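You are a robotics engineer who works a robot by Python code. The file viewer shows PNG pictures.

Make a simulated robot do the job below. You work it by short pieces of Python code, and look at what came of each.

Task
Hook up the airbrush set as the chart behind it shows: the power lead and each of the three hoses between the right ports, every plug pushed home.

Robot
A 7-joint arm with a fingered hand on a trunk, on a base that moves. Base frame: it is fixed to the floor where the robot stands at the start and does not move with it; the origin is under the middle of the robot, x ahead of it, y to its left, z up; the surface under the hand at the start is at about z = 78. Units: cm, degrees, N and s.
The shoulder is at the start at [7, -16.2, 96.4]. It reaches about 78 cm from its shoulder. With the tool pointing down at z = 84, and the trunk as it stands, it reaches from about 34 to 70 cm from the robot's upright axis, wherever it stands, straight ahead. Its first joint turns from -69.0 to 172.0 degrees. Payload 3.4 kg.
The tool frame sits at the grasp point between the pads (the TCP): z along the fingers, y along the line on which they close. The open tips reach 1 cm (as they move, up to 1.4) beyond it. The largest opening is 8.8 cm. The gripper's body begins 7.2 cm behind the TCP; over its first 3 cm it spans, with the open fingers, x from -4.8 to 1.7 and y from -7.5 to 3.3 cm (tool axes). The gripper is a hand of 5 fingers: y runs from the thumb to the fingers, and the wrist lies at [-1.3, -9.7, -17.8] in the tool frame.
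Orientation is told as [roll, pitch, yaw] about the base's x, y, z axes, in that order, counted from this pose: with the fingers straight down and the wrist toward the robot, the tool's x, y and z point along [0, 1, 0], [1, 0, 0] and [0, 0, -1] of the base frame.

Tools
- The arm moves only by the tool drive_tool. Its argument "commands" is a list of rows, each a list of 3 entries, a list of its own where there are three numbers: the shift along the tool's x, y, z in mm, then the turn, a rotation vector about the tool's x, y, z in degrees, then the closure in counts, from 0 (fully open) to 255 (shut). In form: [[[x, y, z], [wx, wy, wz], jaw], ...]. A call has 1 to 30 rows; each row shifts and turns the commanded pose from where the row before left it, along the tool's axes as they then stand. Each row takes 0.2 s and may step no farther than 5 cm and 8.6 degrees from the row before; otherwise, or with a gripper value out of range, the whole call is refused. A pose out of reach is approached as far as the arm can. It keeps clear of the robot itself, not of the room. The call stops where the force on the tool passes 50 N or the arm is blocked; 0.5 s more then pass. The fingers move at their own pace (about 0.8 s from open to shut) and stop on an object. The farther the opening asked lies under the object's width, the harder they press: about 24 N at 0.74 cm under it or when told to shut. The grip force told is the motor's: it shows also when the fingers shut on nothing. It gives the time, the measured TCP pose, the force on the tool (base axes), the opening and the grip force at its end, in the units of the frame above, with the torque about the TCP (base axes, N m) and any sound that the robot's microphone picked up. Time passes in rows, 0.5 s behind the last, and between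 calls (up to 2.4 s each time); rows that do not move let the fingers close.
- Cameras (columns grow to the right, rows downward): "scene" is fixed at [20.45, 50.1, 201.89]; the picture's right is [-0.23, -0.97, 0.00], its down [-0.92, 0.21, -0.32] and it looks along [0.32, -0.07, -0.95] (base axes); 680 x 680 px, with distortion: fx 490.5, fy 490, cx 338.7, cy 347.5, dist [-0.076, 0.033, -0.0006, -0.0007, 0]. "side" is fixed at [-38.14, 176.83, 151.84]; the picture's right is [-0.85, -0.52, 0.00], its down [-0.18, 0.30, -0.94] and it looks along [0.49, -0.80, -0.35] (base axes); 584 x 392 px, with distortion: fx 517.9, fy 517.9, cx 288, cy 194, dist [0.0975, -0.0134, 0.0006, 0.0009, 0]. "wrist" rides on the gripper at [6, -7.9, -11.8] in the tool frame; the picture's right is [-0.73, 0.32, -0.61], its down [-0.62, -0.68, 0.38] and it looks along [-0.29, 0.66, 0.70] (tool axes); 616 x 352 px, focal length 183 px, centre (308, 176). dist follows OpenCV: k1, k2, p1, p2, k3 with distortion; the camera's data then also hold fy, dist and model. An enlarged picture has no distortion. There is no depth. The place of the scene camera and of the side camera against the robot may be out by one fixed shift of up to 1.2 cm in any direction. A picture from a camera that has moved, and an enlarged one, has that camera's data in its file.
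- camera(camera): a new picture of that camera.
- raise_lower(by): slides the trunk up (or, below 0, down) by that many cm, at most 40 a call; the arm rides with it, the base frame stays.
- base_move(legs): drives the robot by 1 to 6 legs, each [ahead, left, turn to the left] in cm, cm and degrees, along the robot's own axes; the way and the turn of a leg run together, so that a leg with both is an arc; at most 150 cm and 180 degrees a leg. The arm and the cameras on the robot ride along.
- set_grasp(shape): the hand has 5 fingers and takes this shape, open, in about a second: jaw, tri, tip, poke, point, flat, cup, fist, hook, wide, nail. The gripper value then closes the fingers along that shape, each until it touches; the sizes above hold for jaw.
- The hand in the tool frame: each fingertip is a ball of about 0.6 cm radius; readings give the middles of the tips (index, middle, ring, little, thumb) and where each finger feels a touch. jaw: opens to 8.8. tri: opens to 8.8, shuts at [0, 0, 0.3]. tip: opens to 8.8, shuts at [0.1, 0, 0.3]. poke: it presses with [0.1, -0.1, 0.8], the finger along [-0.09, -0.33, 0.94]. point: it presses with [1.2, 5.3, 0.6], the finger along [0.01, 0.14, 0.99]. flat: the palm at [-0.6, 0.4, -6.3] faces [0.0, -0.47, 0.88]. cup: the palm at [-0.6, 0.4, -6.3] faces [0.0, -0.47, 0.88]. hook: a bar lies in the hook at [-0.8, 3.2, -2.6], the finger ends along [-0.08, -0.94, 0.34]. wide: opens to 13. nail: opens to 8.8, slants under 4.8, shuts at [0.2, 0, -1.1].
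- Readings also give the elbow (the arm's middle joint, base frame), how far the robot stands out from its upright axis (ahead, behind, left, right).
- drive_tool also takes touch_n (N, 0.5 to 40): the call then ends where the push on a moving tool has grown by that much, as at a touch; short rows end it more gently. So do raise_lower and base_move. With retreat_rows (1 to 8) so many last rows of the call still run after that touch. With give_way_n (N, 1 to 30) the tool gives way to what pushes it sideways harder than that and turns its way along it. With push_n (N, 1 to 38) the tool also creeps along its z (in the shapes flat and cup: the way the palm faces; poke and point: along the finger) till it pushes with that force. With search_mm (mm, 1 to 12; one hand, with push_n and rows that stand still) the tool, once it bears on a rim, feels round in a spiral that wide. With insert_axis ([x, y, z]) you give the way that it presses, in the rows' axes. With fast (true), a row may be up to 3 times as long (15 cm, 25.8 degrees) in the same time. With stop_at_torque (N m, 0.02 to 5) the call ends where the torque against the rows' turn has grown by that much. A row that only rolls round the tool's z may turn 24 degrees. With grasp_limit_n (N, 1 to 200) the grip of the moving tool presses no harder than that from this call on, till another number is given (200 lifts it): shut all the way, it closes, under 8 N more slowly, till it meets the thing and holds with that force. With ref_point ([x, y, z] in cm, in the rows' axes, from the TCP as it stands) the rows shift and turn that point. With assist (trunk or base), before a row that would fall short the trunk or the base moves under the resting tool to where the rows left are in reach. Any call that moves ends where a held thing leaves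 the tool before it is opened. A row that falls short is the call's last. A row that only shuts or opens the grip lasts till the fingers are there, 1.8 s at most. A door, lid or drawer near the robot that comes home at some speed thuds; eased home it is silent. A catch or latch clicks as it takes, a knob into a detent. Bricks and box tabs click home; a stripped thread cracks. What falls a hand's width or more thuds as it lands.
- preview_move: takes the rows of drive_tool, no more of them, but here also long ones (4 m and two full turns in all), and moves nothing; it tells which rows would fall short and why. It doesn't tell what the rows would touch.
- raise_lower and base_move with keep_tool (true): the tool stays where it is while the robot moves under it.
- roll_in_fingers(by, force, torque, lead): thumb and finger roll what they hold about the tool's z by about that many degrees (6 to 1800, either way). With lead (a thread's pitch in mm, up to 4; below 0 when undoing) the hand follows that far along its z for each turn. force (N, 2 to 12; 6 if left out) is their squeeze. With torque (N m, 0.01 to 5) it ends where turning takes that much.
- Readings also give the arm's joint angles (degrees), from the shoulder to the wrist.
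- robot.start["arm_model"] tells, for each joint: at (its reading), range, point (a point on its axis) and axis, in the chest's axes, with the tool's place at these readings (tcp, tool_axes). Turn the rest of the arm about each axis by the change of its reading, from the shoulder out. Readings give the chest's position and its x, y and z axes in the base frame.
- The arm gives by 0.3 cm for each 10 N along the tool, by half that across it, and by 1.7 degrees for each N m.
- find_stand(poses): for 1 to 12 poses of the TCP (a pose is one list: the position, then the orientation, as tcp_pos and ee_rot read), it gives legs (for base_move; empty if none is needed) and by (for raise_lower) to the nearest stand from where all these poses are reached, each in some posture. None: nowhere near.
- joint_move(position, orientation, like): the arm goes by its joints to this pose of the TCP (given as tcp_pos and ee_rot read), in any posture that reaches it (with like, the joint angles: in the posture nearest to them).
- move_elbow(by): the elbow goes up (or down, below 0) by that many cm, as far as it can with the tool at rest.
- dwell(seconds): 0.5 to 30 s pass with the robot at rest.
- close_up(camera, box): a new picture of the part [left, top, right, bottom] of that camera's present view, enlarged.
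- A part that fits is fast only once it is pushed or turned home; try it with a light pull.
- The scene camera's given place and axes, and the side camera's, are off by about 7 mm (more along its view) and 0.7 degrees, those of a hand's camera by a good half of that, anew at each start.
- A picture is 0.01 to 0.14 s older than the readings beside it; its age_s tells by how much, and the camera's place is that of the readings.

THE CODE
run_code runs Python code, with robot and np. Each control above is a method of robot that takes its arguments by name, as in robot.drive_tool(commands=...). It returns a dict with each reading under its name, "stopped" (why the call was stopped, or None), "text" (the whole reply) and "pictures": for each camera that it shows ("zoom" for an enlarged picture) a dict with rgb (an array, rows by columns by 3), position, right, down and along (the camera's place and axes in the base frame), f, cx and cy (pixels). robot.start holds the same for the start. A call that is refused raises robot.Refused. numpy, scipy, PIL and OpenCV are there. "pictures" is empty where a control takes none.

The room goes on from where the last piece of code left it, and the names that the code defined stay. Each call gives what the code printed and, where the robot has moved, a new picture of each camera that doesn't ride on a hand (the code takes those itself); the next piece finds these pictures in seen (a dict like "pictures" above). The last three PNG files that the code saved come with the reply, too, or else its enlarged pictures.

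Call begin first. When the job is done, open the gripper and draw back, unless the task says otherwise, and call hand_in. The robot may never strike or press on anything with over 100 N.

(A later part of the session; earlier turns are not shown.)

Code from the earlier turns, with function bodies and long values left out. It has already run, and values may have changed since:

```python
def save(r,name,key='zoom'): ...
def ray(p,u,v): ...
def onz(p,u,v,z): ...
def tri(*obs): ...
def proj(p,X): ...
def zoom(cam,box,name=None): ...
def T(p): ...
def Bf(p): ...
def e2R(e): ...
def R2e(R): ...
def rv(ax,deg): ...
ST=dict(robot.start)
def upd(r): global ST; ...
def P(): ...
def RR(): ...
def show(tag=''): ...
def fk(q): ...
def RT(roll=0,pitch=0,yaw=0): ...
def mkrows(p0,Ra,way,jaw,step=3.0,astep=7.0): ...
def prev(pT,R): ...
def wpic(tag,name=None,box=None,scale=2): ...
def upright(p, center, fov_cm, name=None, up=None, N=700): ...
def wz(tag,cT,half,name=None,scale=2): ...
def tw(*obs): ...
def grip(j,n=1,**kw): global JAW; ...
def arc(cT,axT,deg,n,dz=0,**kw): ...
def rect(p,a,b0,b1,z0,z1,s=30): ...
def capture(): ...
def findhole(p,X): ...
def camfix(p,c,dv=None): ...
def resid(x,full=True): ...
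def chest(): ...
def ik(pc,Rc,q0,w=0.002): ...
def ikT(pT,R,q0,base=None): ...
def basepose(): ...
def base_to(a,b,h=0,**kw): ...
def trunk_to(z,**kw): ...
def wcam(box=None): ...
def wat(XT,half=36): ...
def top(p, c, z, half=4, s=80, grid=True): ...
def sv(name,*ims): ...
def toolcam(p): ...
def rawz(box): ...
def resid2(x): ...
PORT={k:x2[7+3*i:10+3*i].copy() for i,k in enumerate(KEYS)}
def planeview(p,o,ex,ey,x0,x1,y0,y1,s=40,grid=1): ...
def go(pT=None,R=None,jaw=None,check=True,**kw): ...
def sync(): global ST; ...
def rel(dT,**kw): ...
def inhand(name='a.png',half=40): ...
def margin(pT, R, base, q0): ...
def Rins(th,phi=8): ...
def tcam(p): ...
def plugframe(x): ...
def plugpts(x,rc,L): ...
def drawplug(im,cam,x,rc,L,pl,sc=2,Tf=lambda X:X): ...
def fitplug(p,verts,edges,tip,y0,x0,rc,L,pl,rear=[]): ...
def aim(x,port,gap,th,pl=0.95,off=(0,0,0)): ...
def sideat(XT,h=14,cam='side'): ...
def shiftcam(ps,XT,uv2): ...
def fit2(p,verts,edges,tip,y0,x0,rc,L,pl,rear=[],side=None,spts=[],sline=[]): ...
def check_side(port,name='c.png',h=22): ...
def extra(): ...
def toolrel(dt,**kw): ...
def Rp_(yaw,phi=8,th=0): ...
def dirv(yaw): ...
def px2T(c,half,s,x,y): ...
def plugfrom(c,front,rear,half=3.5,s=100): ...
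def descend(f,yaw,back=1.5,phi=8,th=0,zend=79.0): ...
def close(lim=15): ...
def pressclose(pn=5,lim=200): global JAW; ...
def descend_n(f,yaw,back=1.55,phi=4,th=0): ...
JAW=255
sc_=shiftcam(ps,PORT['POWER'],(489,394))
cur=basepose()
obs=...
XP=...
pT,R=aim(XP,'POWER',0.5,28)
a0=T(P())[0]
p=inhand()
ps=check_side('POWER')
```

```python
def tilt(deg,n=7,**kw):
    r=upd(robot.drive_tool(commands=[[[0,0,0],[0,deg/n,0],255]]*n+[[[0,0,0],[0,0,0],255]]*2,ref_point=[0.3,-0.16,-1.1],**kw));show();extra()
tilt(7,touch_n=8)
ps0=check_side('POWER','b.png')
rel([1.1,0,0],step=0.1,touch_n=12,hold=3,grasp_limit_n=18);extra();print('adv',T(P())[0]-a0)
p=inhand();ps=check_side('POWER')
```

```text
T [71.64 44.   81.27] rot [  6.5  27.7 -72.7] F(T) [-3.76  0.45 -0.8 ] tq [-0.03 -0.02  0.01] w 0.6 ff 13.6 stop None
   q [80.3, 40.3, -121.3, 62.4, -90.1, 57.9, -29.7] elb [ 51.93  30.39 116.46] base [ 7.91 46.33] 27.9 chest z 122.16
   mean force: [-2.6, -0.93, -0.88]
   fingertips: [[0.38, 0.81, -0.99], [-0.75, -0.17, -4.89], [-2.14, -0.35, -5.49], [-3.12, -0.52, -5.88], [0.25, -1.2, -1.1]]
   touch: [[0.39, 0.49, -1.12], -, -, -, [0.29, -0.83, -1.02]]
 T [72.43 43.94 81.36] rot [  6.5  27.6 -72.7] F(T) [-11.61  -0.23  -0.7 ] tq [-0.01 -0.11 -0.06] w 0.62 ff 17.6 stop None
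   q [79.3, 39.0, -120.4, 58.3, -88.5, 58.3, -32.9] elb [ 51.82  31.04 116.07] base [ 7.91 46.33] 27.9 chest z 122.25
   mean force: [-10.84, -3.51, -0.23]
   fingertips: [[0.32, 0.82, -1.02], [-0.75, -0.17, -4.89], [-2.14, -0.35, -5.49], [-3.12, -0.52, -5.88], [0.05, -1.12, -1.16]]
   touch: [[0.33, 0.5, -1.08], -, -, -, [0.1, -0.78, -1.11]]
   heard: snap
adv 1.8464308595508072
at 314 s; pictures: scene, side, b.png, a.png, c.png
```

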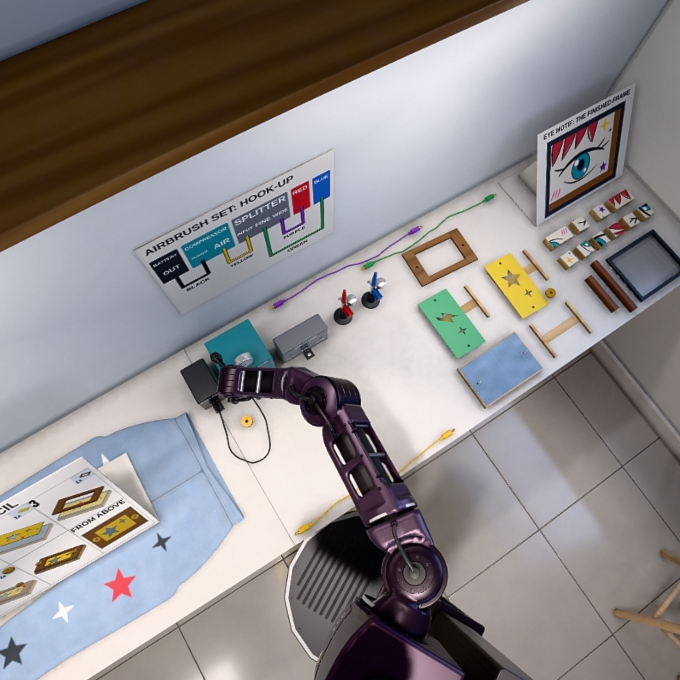

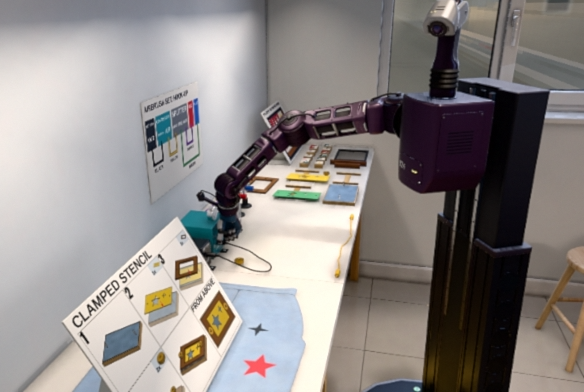

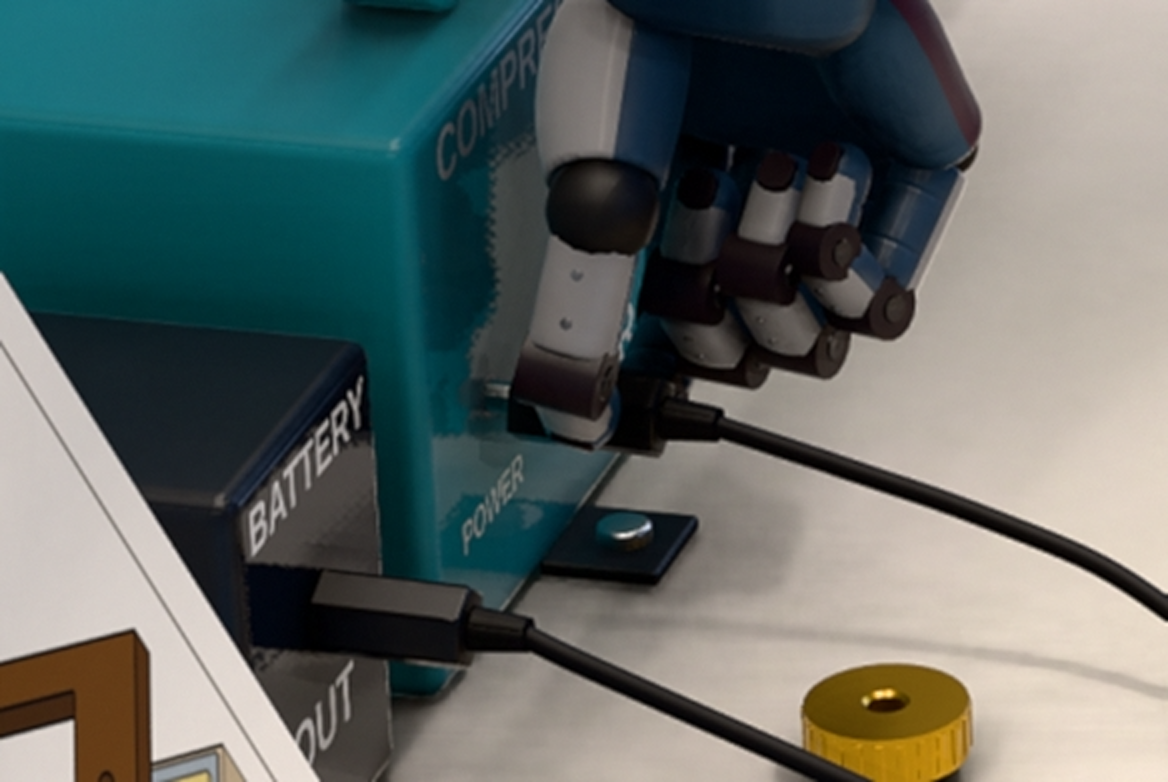

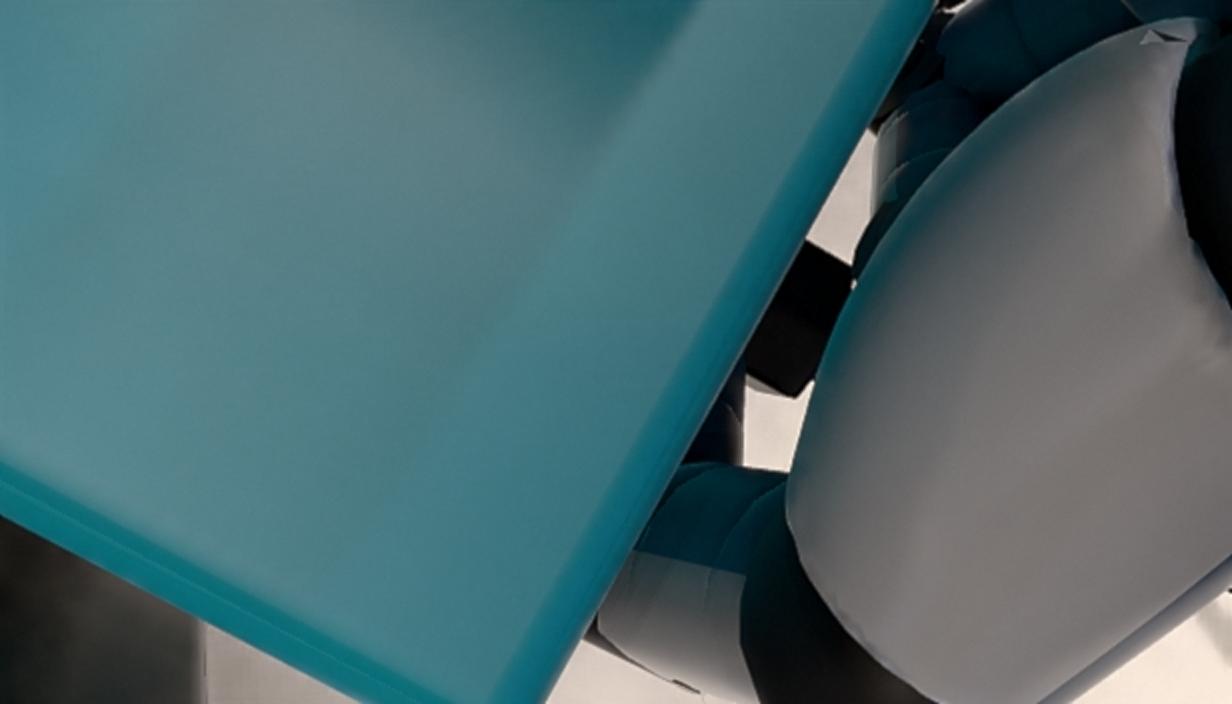

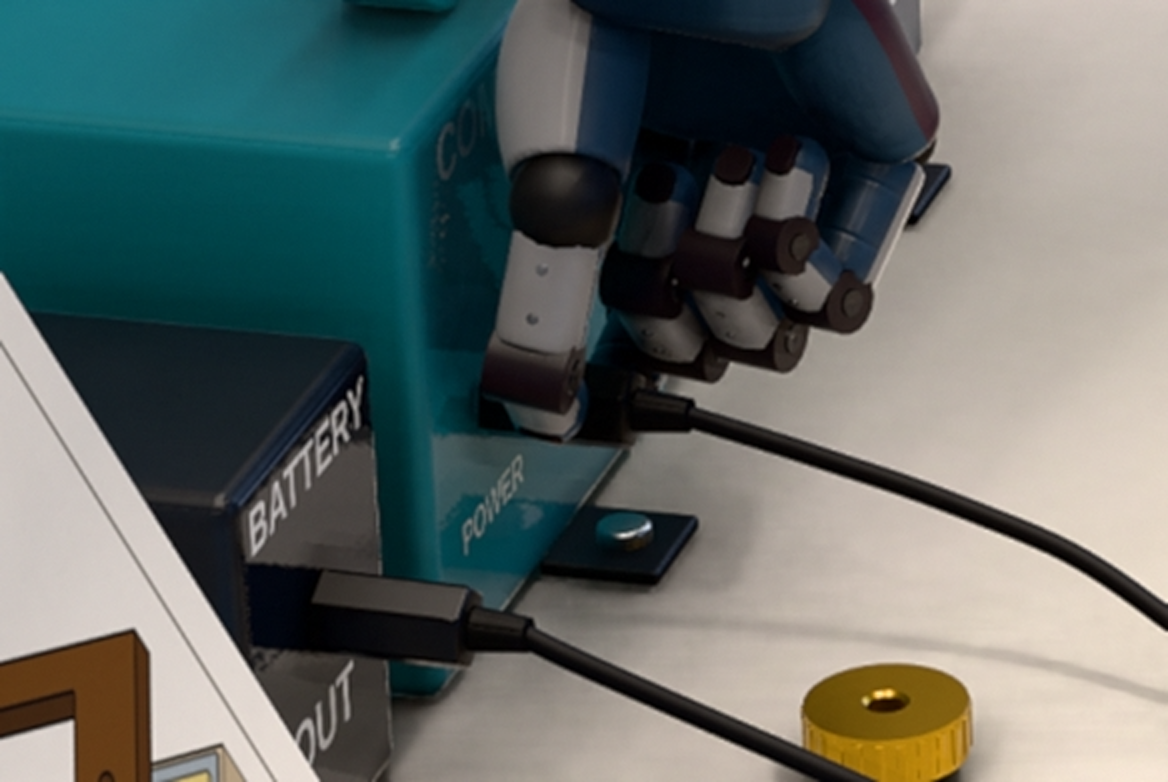

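```python
def release(open_to=175):
    rel([-0.35,0,0],step=0.1,hold=2)
    grip(205);grip(open_to)
    rel([-0.4,0,0],step=0.2)
    toolrel([0,0,-3.5],step=0.7,touch_n=4)
    rel([-4,0,5],step=1.5)
release()
ps=check_side('POWER')
```

```text
T [72.33 43.79 81.45] rot [  6.5  27.7 -72.7] F(T) [-6.46  2.12  0.1 ] tq [ 0.01 -0.06  0.  ] w 0.62 ff 18.3 stop None
   q [79.6, 39.4, -120.5, 59.4, -89.0, 58.1, -32.2] elb [ 52.06  30.87 116.4 ] base [ 7.91 46.33] 28.0 chest z 122.22
 T [72.31 43.85 81.41] rot [  6.5  27.7 -72.7] F(T) [0.16 0.16 0.4 ] tq [-0.01  0.01  0.  ] w 1.76 ff 0.0 stop None
   q [79.7, 39.5, -120.6, 59.9, -89.2, 58.2, -31.6] elb [ 51.99  31.01 116.45] base [ 7.91 46.33] 27.9 chest z 122.29
   mean force: [-1.13, -0.11, -0.08]
   fingertips: [[0.17, 1.54, -1.02], [-0.65, -0.33, -4.06], [-2.06, -0.5, -4.95], [-3.14, -0.61, -5.5], [0.23, -1.52, -1.11]]
 T [72.3  43.84 81.42] rot [  6.5  27.7 -72.7] F(T) [-0.38 -0.19 -0.9 ] tq [-0.01 -0.03  0.04] w 2.65 ff 0.0 stop None
   q [79.7, 39.5, -120.6, 59.9, -89.2, 58.2, -31.6] elb [ 51.99  31.01 116.45] base [ 7.91 46.33] 27.9 chest z 122.29
   mean force: [0.14, 0.05, 0.21]
   fingertips: [[0.1, 2.04, -1.04], [-0.75, -0.3, -4.08], [-2.07, -0.65, -4.6], [-3.01, -0.68, -5.26], [0.07, -1.98, -1.04]]
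 T [72.01 43.91 81.36] rot [  6.6  27.7 -72.7] F(T) [1.2  0.11 0.6 ] tq [-0.01  0.   -0.02] w 2.68 ff 0.0 stop None
   q [79.9, 39.9, -120.8, 60.9, -89.7, 58.1, -30.9] elb [ 51.95  30.56 116.53] base [ 7.91 46.33] 27.9 chest z 122.29
 T [71.51 42.18 84.54] rot [  6.6  27.7 -72.7] F(T) [ 0.22 -0.29 -0.8 ] tq [-0.03 -0.01  0.  ] w 2.68 ff 0.1 stop None
   q [85.0, 45.5, -121.5, 69.5, -91.6, 60.7, -28.8] elb [ 51.68  27.98 118.51] base [ 7.91 46.33] 27.9 chest z 122.29
 T [67.62 42.23 89.35] rot [  6.6  27.7 -72.7] F(T) [ 0.89  0.12 -0.5 ] tq [ 0.01  0.04 -0.06] w 2.68 ff 0.0 stop None
   q [93.7, 53.1, -122.5, 88.4, -96.4, 67.1, -18.6] elb [ 50.8   23.94 122.1 ] base [ 7.91 46.33] 27.9 chest z 122.29
at 323 s; pictures: scene, side, c.png
```

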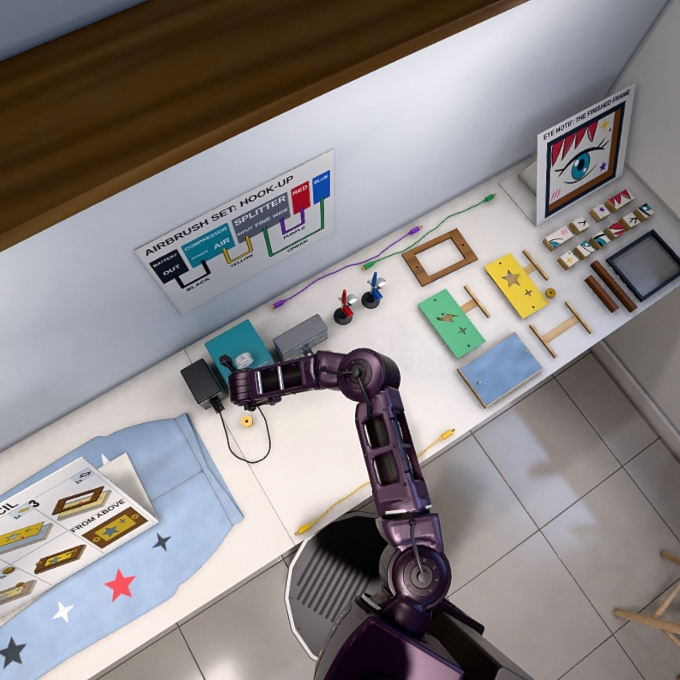

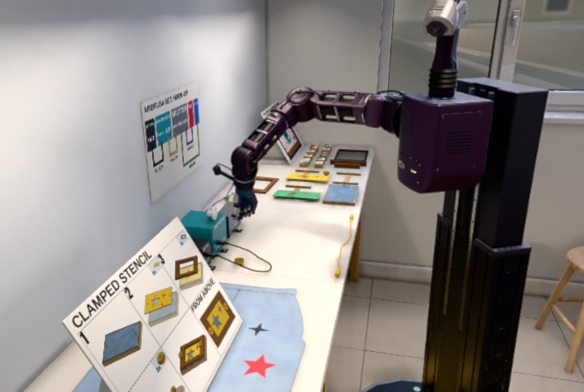

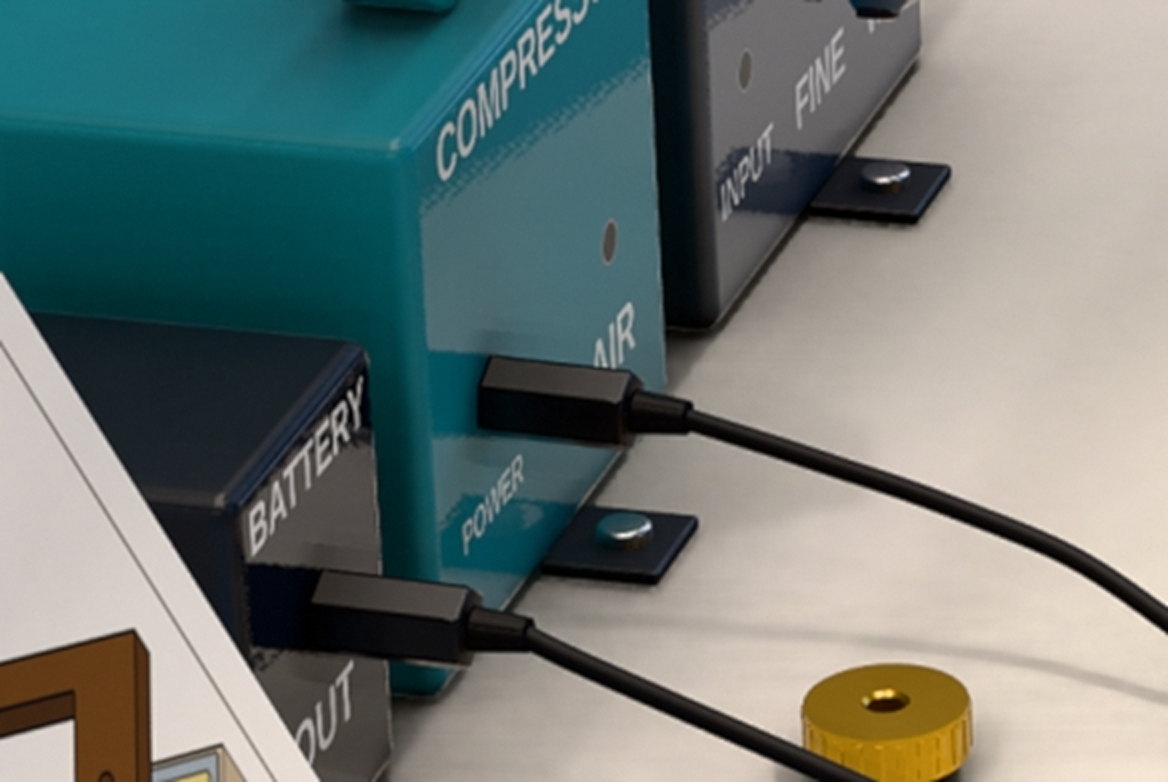

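```python
go([58,42,96],RT(6,15,-50))
base_to(0,52,0)
go([50,46,94],RT(8,0,0))
base_to(-12,56,0)
trunk_to(111,keep_tool=True)
go([36.5,45.3,82.5],RT(8,0,0),jaw=186)
c=[36.3,48.5];p=wat(c+[78.6],40);sv('b.png',top(p,c,78.68,half=3.5,s=100))
```

```text
T [57.8  42.02 96.12] rot [  6.2  15.1 -31.2] F(T) [ 0.06 -0.13  0.1 ] tq [-0.01  0.01  0.03] w 2.68 ff 0.0 stop None
   q [111.4, 60.6, -130.0, 123.9, -111.7, 80.8, -33.5] elb [ 48.36  19.88 126.04] base [ 7.91 46.33] 27.9 chest z 121.54
base T [42.55 25.42 95.89] rot [  6.2  15.  -58.4] F(T) [-0.   -0.32  0.5 ] tq [ 0.01 -0.03  0.  ] w 2.68 ff 0.1 stop None
   q [111.3, 60.5, -130.0, 123.8, -111.7, 80.9, -33.5] elb [ 24.24   9.92 126.25] base [ 0.17 51.75] 0.7 chest z 121.74
 T [50.03 45.86 94.03] rot [ 7.9  0.  19.3] F(T) [-0.66 -0.09  0.2 ] tq [-0.03 -0.01  0.03] w 2.68 ff 0.0 stop None
   q [100.5, 33.9, -126.1, 116.4, -140.8, 55.1, -70.2] elb [ 34.76  20.51 125.26] base [ 0.17 51.75] 0.7 chest z 122.13
base T [38.08 50.08 93.97] rot [ 8.1  0.  19. ] F(T) [ 0.51  0.56 -0.1 ] tq [-0.03  0.02 -0.01] w 2.68 ff 0.1 stop None
   q [100.4, 34.1, -126.1, 116.5, -141.1, 55.2, -70.0] elb [ 22.15  24.74 124.96] base [-11.95  56.04] 0.9 chest z 121.92
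trunk T [37.95 50.15 94.1 ] rot [ 8.  -0.3 19. ] F(T) [ 0.04  1.04 -0.8 ] tq [-0.03 -0.01  0.01] w 2.68 ff 0.1 stop None
   q [116.7, 36.5, -122.5, 120.5, -120.6, 56.7, -80.3] elb [ 19.64  23.46 121.5 ] base [-11.95  56.05] 0.9 chest z 111.2
 T [36.39 45.39 82.43] rot [ 8.  -0.2 19. ] F(T) [-0.41 -0.28  0.4 ] tq [-0.05 -0.02 -0.01] w 2.37 ff 0.1 stop None
   q [96.1, 45.1, -123.9, 120.4, -145.7, 54.9, -76.1] elb [ 19.15  20.12 112.59] base [-11.95  56.05] 0.9 chest z 111.63
at 335 s; pictures: scene, side, b.png
```

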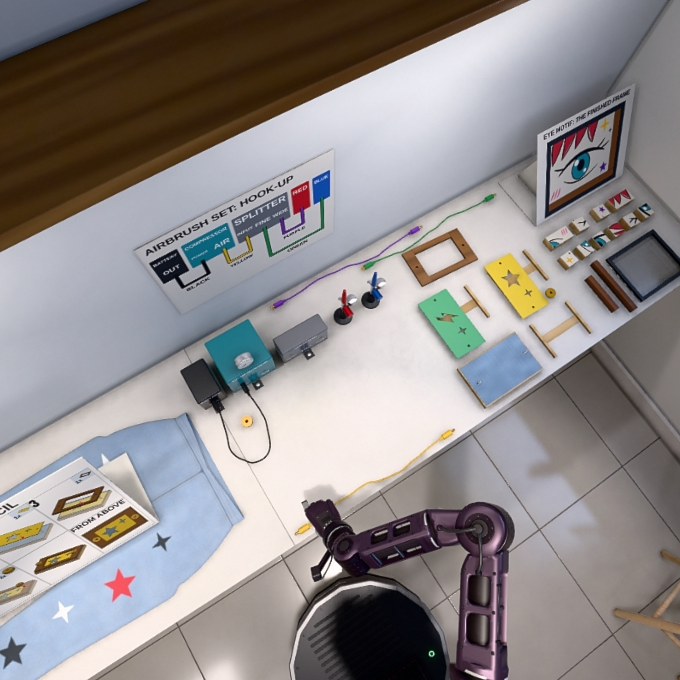

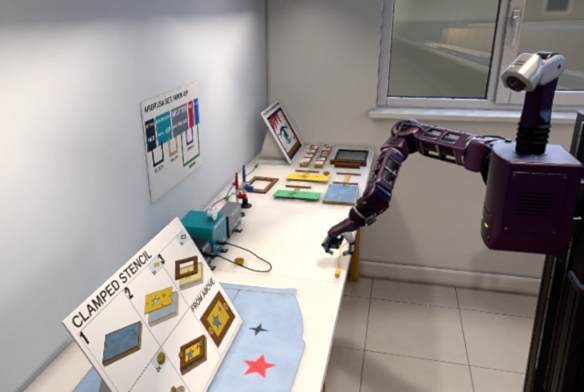

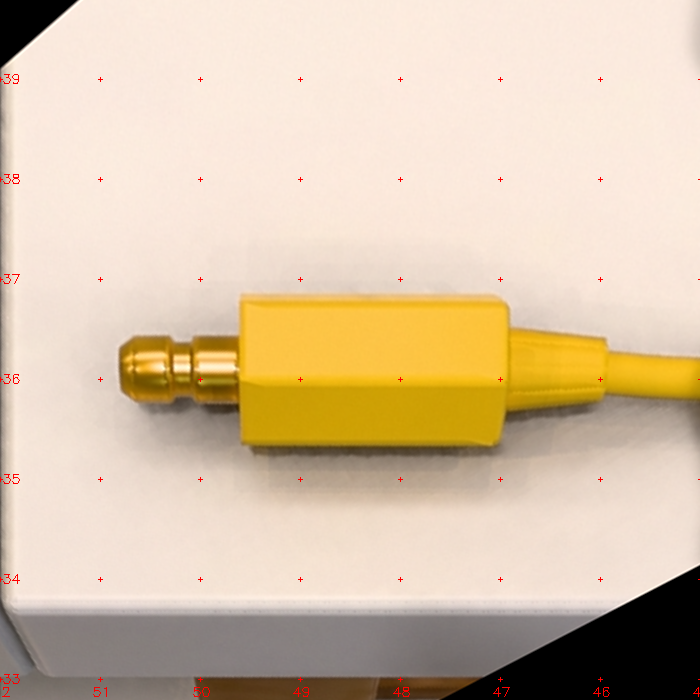

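```python
def descend_n(f,yaw,back=1.55,phi=9,th=0,jaw=180,lat=0):
    R=Rp_(yaw,phi,th);g=np.array([f[0],f[1],0])-back*dirv(yaw)+lat*dirv(yaw-90);o=T(R@np.array([0.2,0,-1.05]))
    sync();go(g-o+[0,0,81],R,jaw=jaw,step=1.2,astep=4)
    sync();go(g-o+[0,0,79.3],R,step=0.4,touch_n=4)
    sync();go(g-o+[0,0,78.85],R,step=0.1,touch_n=3,check=False)
    p=wat(g+[0,0,78.6],40);sv('b.png',top(p,g,78.63,half=3.5,s=100));return g
def nailshut():
    global JAW
    r=upd(robot.drive_tool(commands=[[[0,0,0],[0,0,0],JAW]]*10,push_n=3));show();extra()
    JAW=255
    r=upd(robot.drive_tool(commands=[[[0,0,0],[0,0,0],255]]*8,push_n=3,grasp_limit_n=5));show();extra()
    rel([0,0,1.6],step=0.8,hold=2);extra()
f,yaw=plugfrom(c,(241,369),(508,369))
g=descend_n(f,yaw,jaw=186,lat=0.12)
nailshut()
p=inhand()
```

```text
front [36.11 49.59] yaw 0.0 len 2.6700000000000017
 T [36.06 48.09 80.06] rot [ 8.7  0.4 19. ] F(T) [-0.76 -0.06  0.4 ] tq [-0.01  0.    0.02] w 2.37 ff 0.0 stop None
   q [90.9, 40.0, -122.2, 117.9, -149.0, 56.8, -71.8] elb [ 20.74  22.38 110.32] base [-11.95  56.05] 0.9 chest z 111.62
 T [36.39 48.1  78.14] rot [ 9.4  0.2 18.9] F(T) [-0.11 -1.23  0.4 ] tq [ 0.02 -0.02  0.  ] w 2.37 ff 0.1 stop None
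   q [87.6, 39.6, -122.1, 115.7, -152.4, 55.5, -70.6] elb [ 20.64  22.65 109.  ] base [-11.95  56.05] 0.9 chest z 111.62
 T [36.21 47.93 77.74] rot [ 9.1 -0.3 19.1] F(T) [-0.63  0.64  0.  ] tq [0.02 0.03 0.  ] w 2.37 ff 0.1 stop None
   q [86.7, 39.8, -122.2, 115.6, -153.9, 55.8, -70.1] elb [ 20.55  22.19 108.92] base [-11.95  56.05] 0.9 chest z 111.62
 T [36.05 48.09 77.57] rot [ 9.1 -0.3 19.1] F(T) [0.44 0.06 2.2 ] tq [-0.01  0.03 -0.01] w 2.49 ff 0.0 stop None
   q [86.3, 39.6, -122.2, 115.4, -154.3, 55.8, -70.0] elb [ 20.79  22.56 108.55] base [-11.95  56.05] 0.9 chest z 111.63
   mean force: [0.38, -0.48, 2.16]
   fingertips: [[0.23, 1.8, -1.03], [-0.68, -0.29, -4.03], [-2.09, -0.55, -4.75], [-3.01, -0.68, -5.26], [0.2, -1.95, -1.29]]
   touch: [[-0.2, 1.52, -0.56], -, -, -, [-0.2, -1.84, -0.58]]
 T [36.05 48.05 77.53] rot [ 9.  -0.4 19. ] F(T) [-0.17 -1.42  2.8 ] tq [ 0.01 -0.03 -0.01] w 1.05 ff 5.0 stop None
   q [86.2, 39.7, -122.1, 115.4, -154.4, 55.8, -69.9] elb [ 20.37  22.31 108.66] base [-11.95  56.05] 0.9 chest z 111.63
   mean force: [0.11, -0.45, 3.03]
   fingertips: [[0.33, 0.89, -1.19], [-0.62, -0.33, -4.76], [-2.14, -0.46, -5.29], [-3.16, -0.58, -5.76], [0.19, -1.38, -1.19]]
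   touch: [[0.29, 0.68, -0.94], -, -, -, [0.17, -0.95, -0.97]]
 T [35.94 48.02 78.9 ] rot [ 9.1 -0.3 19. ] F(T) [0.1  0.28 0.1 ] tq [0.02 0.02 0.01] w 1.03 ff 3.1 stop None
   q [88.3, 40.4, -121.7, 117.2, -152.2, 56.7, -71.0] elb [ 20.29  22.03 109.45] base [-11.95  56.05] 0.9 chest z 111.62
   mean force: [0.33, -0.09, 0.03]
   fingertips: [[0.34, 0.99, -0.98], [-0.7, -0.21, -4.57], [-2.17, -0.47, -5.16], [-3.06, -0.61, -5.6], [0.19, -1.38, -1.19]]
   touch: [[0.32, 0.59, -1.17], -, -, -, [0.16, -0.9, -0.98]]
at 344 s; pictures: scene, side, b.png, a.png
```

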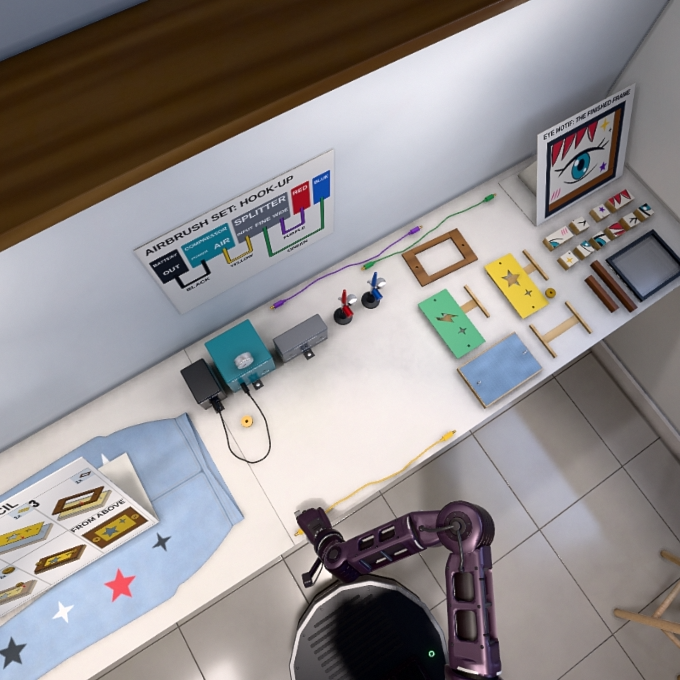

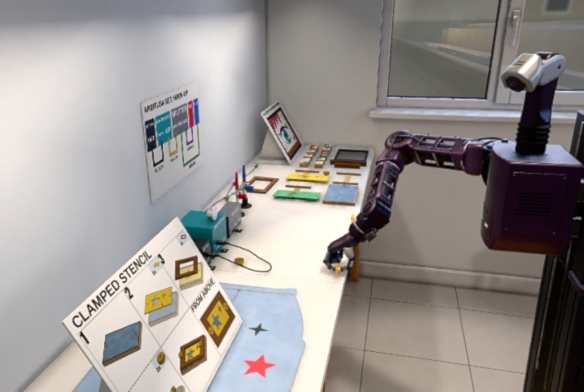

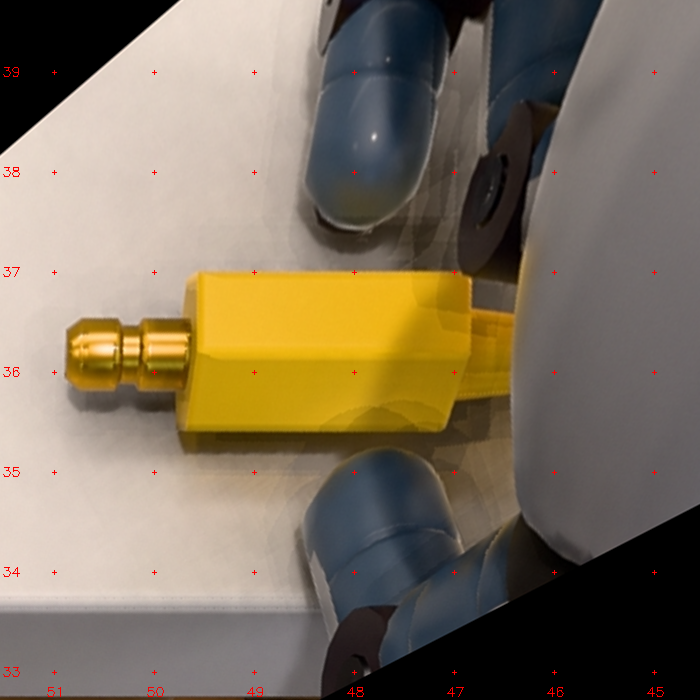

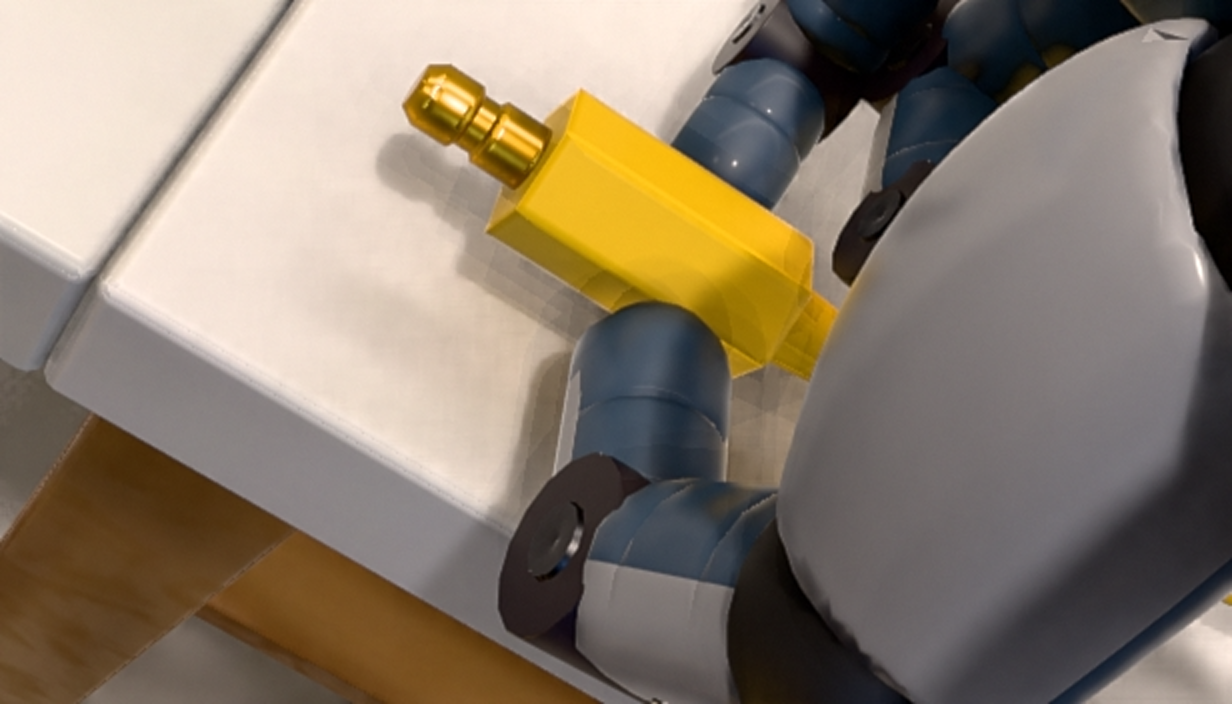

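```python
rel([5,0,0],step=0.5);extra()
for lim in (8,11,14):
    grip(255,3,grasp_limit_n=lim)
p=inhand()
```

```text
T [41.17 48.06 78.92] rot [ 9.1 -0.2 19. ] F(T) [ 0.43 -1.52  0.  ] tq [0. 0. 0.] w 1.03 ff 3.3 stop None
   q [89.3, 36.8, -121.1, 105.2, -145.4, 48.8, -77.4] elb [ 21.56  23.51 109.92] base [-11.95  56.05] 0.9 chest z 111.62
   fingertips: [[0.34, 0.99, -0.98], [-0.7, -0.21, -4.57], [-2.17, -0.47, -5.16], [-3.02, -0.65, -5.54], [0.19, -1.38, -1.19]]
   touch: [[0.31, 0.59, -1.2], -, -, -, [0.21, -0.88, -1.11]]
 T [41.15 48.04 78.94] rot [ 9.1 -0.3 19. ] F(T) [ 0.32  0.31 -0.8 ] tq [ 0.05  0.02 -0.01] w 0.98 ff 3.9 stop None
   q [89.3, 36.8, -121.1, 105.3, -145.5, 48.8, -77.3] elb [ 21.56  23.51 109.92] base [-11.95  56.05] 0.9 chest z 111.62
   mean force: [0.48, 0.08, 0.41]
   fingertips: [[0.34, 0.99, -0.98], [-0.66, -0.31, -4.47], [-2.12, -0.54, -5.07], [-3.02, -0.65, -5.54], [0.19, -1.38, -1.19]]
   touch: [[0.31, 0.57, -1.16], -, -, -, [0.24, -0.91, -1.11]]
 T [41.15 48.04 78.93] rot [ 9.1 -0.3 19. ] F(T) [0.29 0.22 0.9 ] tq [-0.02  0.01 -0.02] w 0.9 ff 4.9 stop None
   q [89.3, 36.8, -121.1, 105.3, -145.5, 48.8, -77.3] elb [ 21.72  23.8  109.78] base [-11.95  56.05] 0.9 chest z 111.62
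   mean force: [-0.09, 0.24, -0.22]
   fingertips: [[0.29, 0.79, -1.12], [-0.64, -0.22, -4.66], [-2.13, -0.38, -5.28], [-2.99, -0.51, -5.81], [0.27, -1.38, -1.06]]
   touch: [[0.31, 0.51, -1.2], -, -, -, [0.14, -0.87, -0.99]]
 T [41.15 48.04 78.93] rot [ 9.1 -0.3 19. ] F(T) [0.32 0.31 0.2 ] tq [ 0.02 -0.03 -0.04] w 0.83 ff 6.2 stop None
   q [89.3, 36.8, -121.1, 105.3, -145.5, 48.8, -77.3] elb [ 21.72  23.8  109.78] base [-11.95  56.05] 0.9 chest z 111.62
   mean force: [0.13, 0.05, 0.04]
   fingertips: [[0.38, 0.78, -1.1], [-0.64, -0.16, -4.96], [-2.11, -0.27, -5.48], [-3.1, -0.4, -5.92], [0.14, -1.31, -1.09]]
   touch: [[0.32, 0.52, -1.2], -, -, -, [0.18, -0.83, -1.0]]
at 348 s; pictures: scene, side, a.png
```

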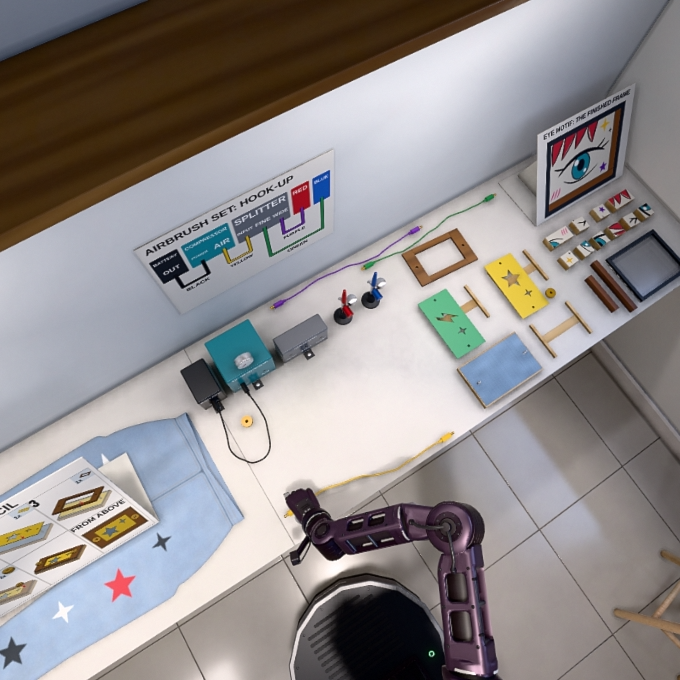

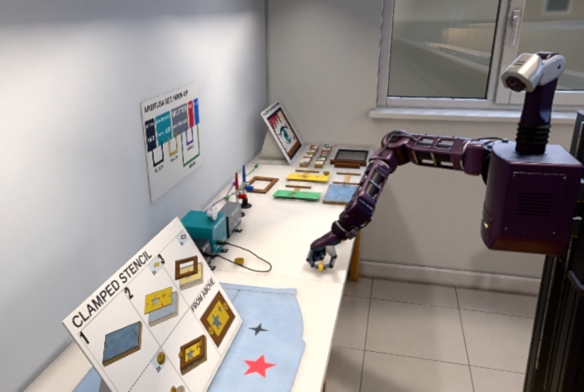

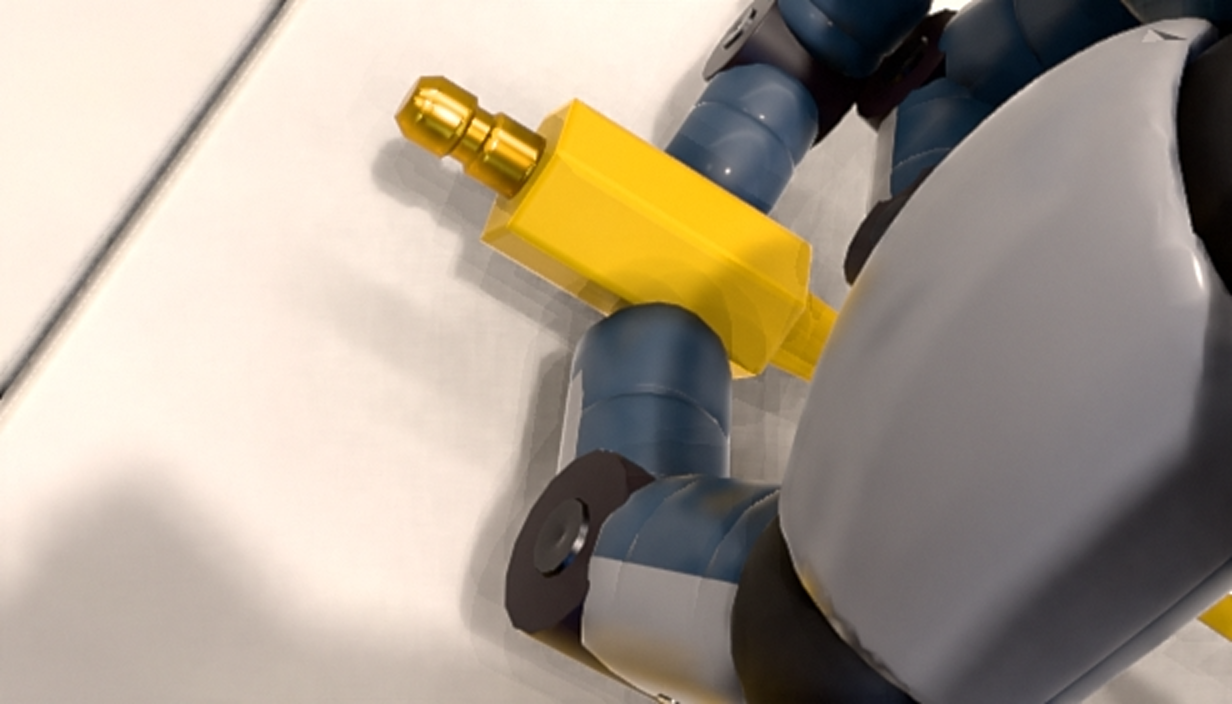

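```python
for lim in (14,18,22):
    grip(255,5,grasp_limit_n=lim)
    if ST['finger_force']>13: break
p=inhand()
```

```text
T [41.15 48.04 78.94] rot [ 9.1 -0.3 19. ] F(T) [-0.22 -0.03 -0.4 ] tq [0.01 0.02 0.02] w 0.83 ff 6.6 stop None
   q [89.3, 36.8, -121.1, 105.3, -145.5, 48.8, -77.3] elb [ 21.72  23.8  109.78] base [-11.95  56.05] 0.9 chest z 111.62
   mean force: [-0.16, 0.09, -0.06]
   fingertips: [[0.38, 0.78, -1.1], [-0.64, -0.16, -4.96], [-2.11, -0.27, -5.48], [-3.1, -0.4, -5.92], [0.14, -1.31, -1.09]]
   touch: [[0.2, 0.47, -1.2], -, -, -, [0.26, -0.91, -1.02]]
 T [41.15 48.04 78.93] rot [ 9.1 -0.3 19. ] F(T) [ 0.09 -0.35 -1.6 ] tq [-0.02 -0.    0.01] w 0.79 ff 8.1 stop None
   q [89.3, 36.8, -121.1, 105.3, -145.5, 48.8, -77.3] elb [ 21.42  23.78 109.89] base [-11.95  56.05] 0.9 chest z 111.62
   mean force: [-0.14, -0.06, -0.32]
   fingertips: [[0.38, 0.78, -1.1], [-0.64, -0.16, -4.96], [-2.11, -0.27, -5.48], [-3.1, -0.4, -5.92], [0.18, -1.25, -1.21]]
   touch: [[0.28, 0.58, -1.06], -, -, -, [0.22, -0.87, -1.13]]
 T [41.15 48.04 78.93] rot [ 9.1 -0.3 19. ] F(T) [0.19 0.25 0.2 ] tq [-0.01 -0.03  0.03] w 0.75 ff 9.9 stop None
   q [89.3, 36.8, -121.1, 105.3, -145.5, 48.8, -77.3] elb [ 21.78  23.82 109.85] base [-11.95  56.05] 0.9 chest z 111.62
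   mean force: [0.08, -0.12, -0.3]
   fingertips: [[0.4, 0.76, -1.03], [-0.64, -0.16, -4.96], [-2.11, -0.27, -5.48], [-3.1, -0.4, -5.92], [0.18, -1.25, -1.21]]
   touch: [[0.41, 0.47, -1.06], -, -, -, [0.19, -0.82, -1.18]]
at 352 s; pictures: scene, side, a.png
```

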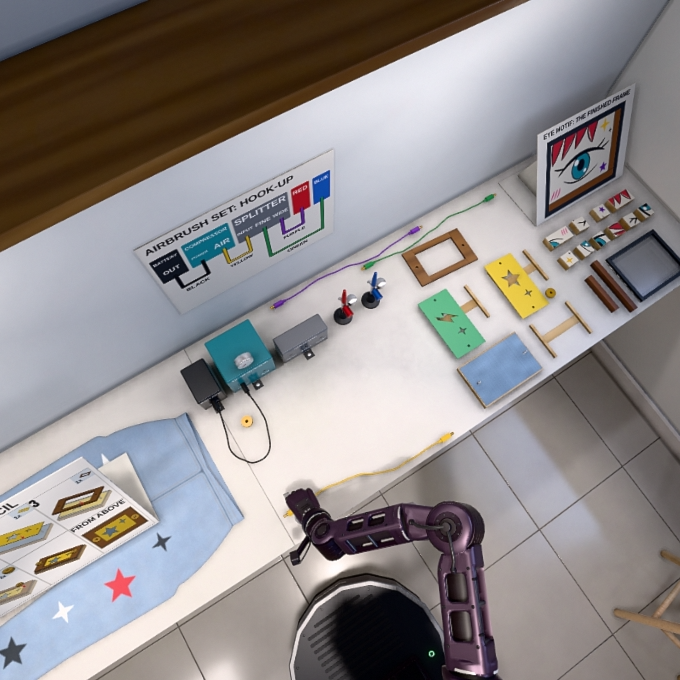

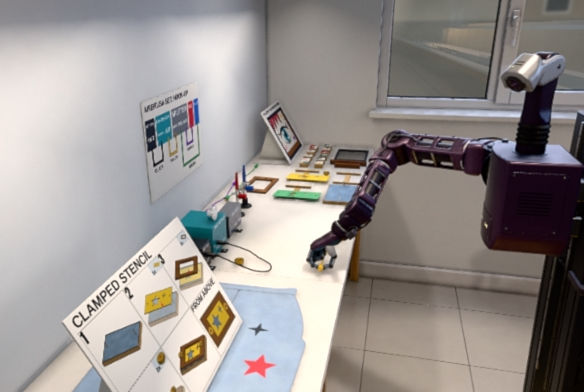

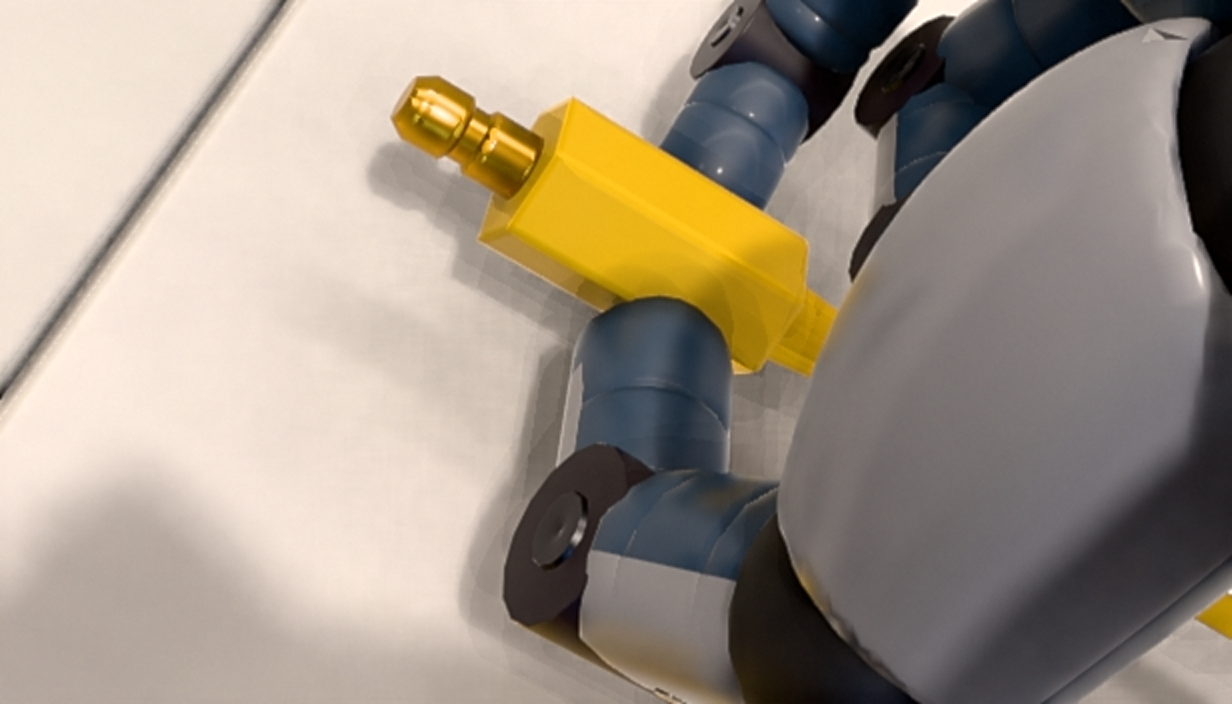

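```python
grip(255,4,grasp_limit_n=30)
go([48,43,81.5],RT(9,8,-20),step=1.2,astep=4)
trunk_to(119,keep_tool=True)
base_to(-2,50,keep_tool=True)
go([55,38,84],RT(9,22,-55),step=1.2,astep=4)
base_to(8,42,26,keep_tool=True)
go([65,36.5,83],RT(9,28,-90),step=1.2,astep=4);extra()
sync();p=inhand()
```

```text
T [41.15 48.04 78.93] rot [ 9.1 -0.3 19. ] F(T) [-0.16 -0.16  0.3 ] tq [-0.01 -0.02  0.03] w 0.74 ff 10.8 stop None
   q [89.3, 36.8, -121.1, 105.3, -145.5, 48.8, -77.3] elb [ 21.78  23.82 109.85] base [-11.95  56.05] 0.9 chest z 111.62
   mean force: [-0.06, -0.13, -0.21]
   fingertips: [[0.35, 0.82, -0.93], [-0.64, -0.16, -4.96], [-2.11, -0.27, -5.48], [-3.1, -0.4, -5.92], [0.35, -1.28, -1.19]]
   touch: [[0.29, 0.49, -1.1], -, -, -, [0.3, -0.91, -1.11]]
 T [47.86 42.97 81.62] rot [ 8.6  7.9 -0.9] F(T) [-1.04  0.36  0.5 ] tq [ 0.01  0.01 -0.01] w 0.74 ff 10.6 stop None
   q [93.9, 32.5, -120.8, 85.3, -117.5, 49.6, -86.2] elb [ 22.8   26.05 112.27] base [-11.95  56.05] 0.9 chest z 111.99
trunk T [47.95 42.92 81.5 ] rot [ 8.7  8.  -0.9] F(T) [ 0.06 -0.13  0.1 ] tq [ 0.   -0.02 -0.03] w 0.74 ff 10.9 stop None
   q [85.8, 29.2, -122.3, 77.9, -123.0, 43.7, -83.0] elb [ 23.29  27.21 114.5 ] base [-11.95  56.05] 0.9 chest z 118.38
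base T [47.81 42.98 81.63] rot [ 8.7  7.9 -0.9] F(T) [-0.19  0.07 -0.4 ] tq [-0.03  0.    0.  ] w 0.74 ff 10.6 stop None
   q [85.5, 29.8, -122.1, 104.1, -139.0, 60.9, -58.4] elb [ 33.32  21.05 114.64] base [-2.36 50.21] 0.5 chest z 118.33
 T [55.04 38.3  84.07] rot [  9.1  22.3 -35.9] F(T) [0.54 0.03 0.1 ] tq [0.01 0.01 0.05] w 0.74 ff 10.8 stop None
   q [85.2, 29.7, -112.5, 79.8, -108.4, 63.3, -61.1] elb [ 33.68  21.27 114.86] base [-2.37 50.22] 0.5 chest z 118.33
base T [55.04 38.25 84.04] rot [  8.9  22.2 -35.9] F(T) [ 0.73 -0.04 -0.1 ] tq [-0.01  0.03 -0.03] w 0.75 ff 11.4 stop None
   q [85.9, 61.2, -118.9, 122.0, -125.3, 73.6, -22.8] elb [ 48.57  14.48 116.27] base [ 8.39 42.16] 26.3 chest z 118.61
 T [65.04 36.36 82.81] rot [  9.1  28.2 -71.3] F(T) [0.48 0.15 0.  ] tq [0.   0.01 0.02] w 0.75 ff 10.5 stop None
   q [81.9, 57.5, -111.1, 96.0, -109.0, 69.1, -12.7] elb [ 49.39  16.37 114.93] base [ 8.39 42.16] 26.3 chest z 118.61
   fingertips: [[0.41, 0.81, -1.16], [-0.65, -0.25, -5.02], [-2.11, -0.27, -5.48], [-3.1, -0.4, -5.92], [0.37, -1.27, -1.25]]
   touch: [[0.42, 0.47, -1.16], -, -, -, [0.33, -0.91, -1.15]]
at 372 s; pictures: scene, side, a.png
```

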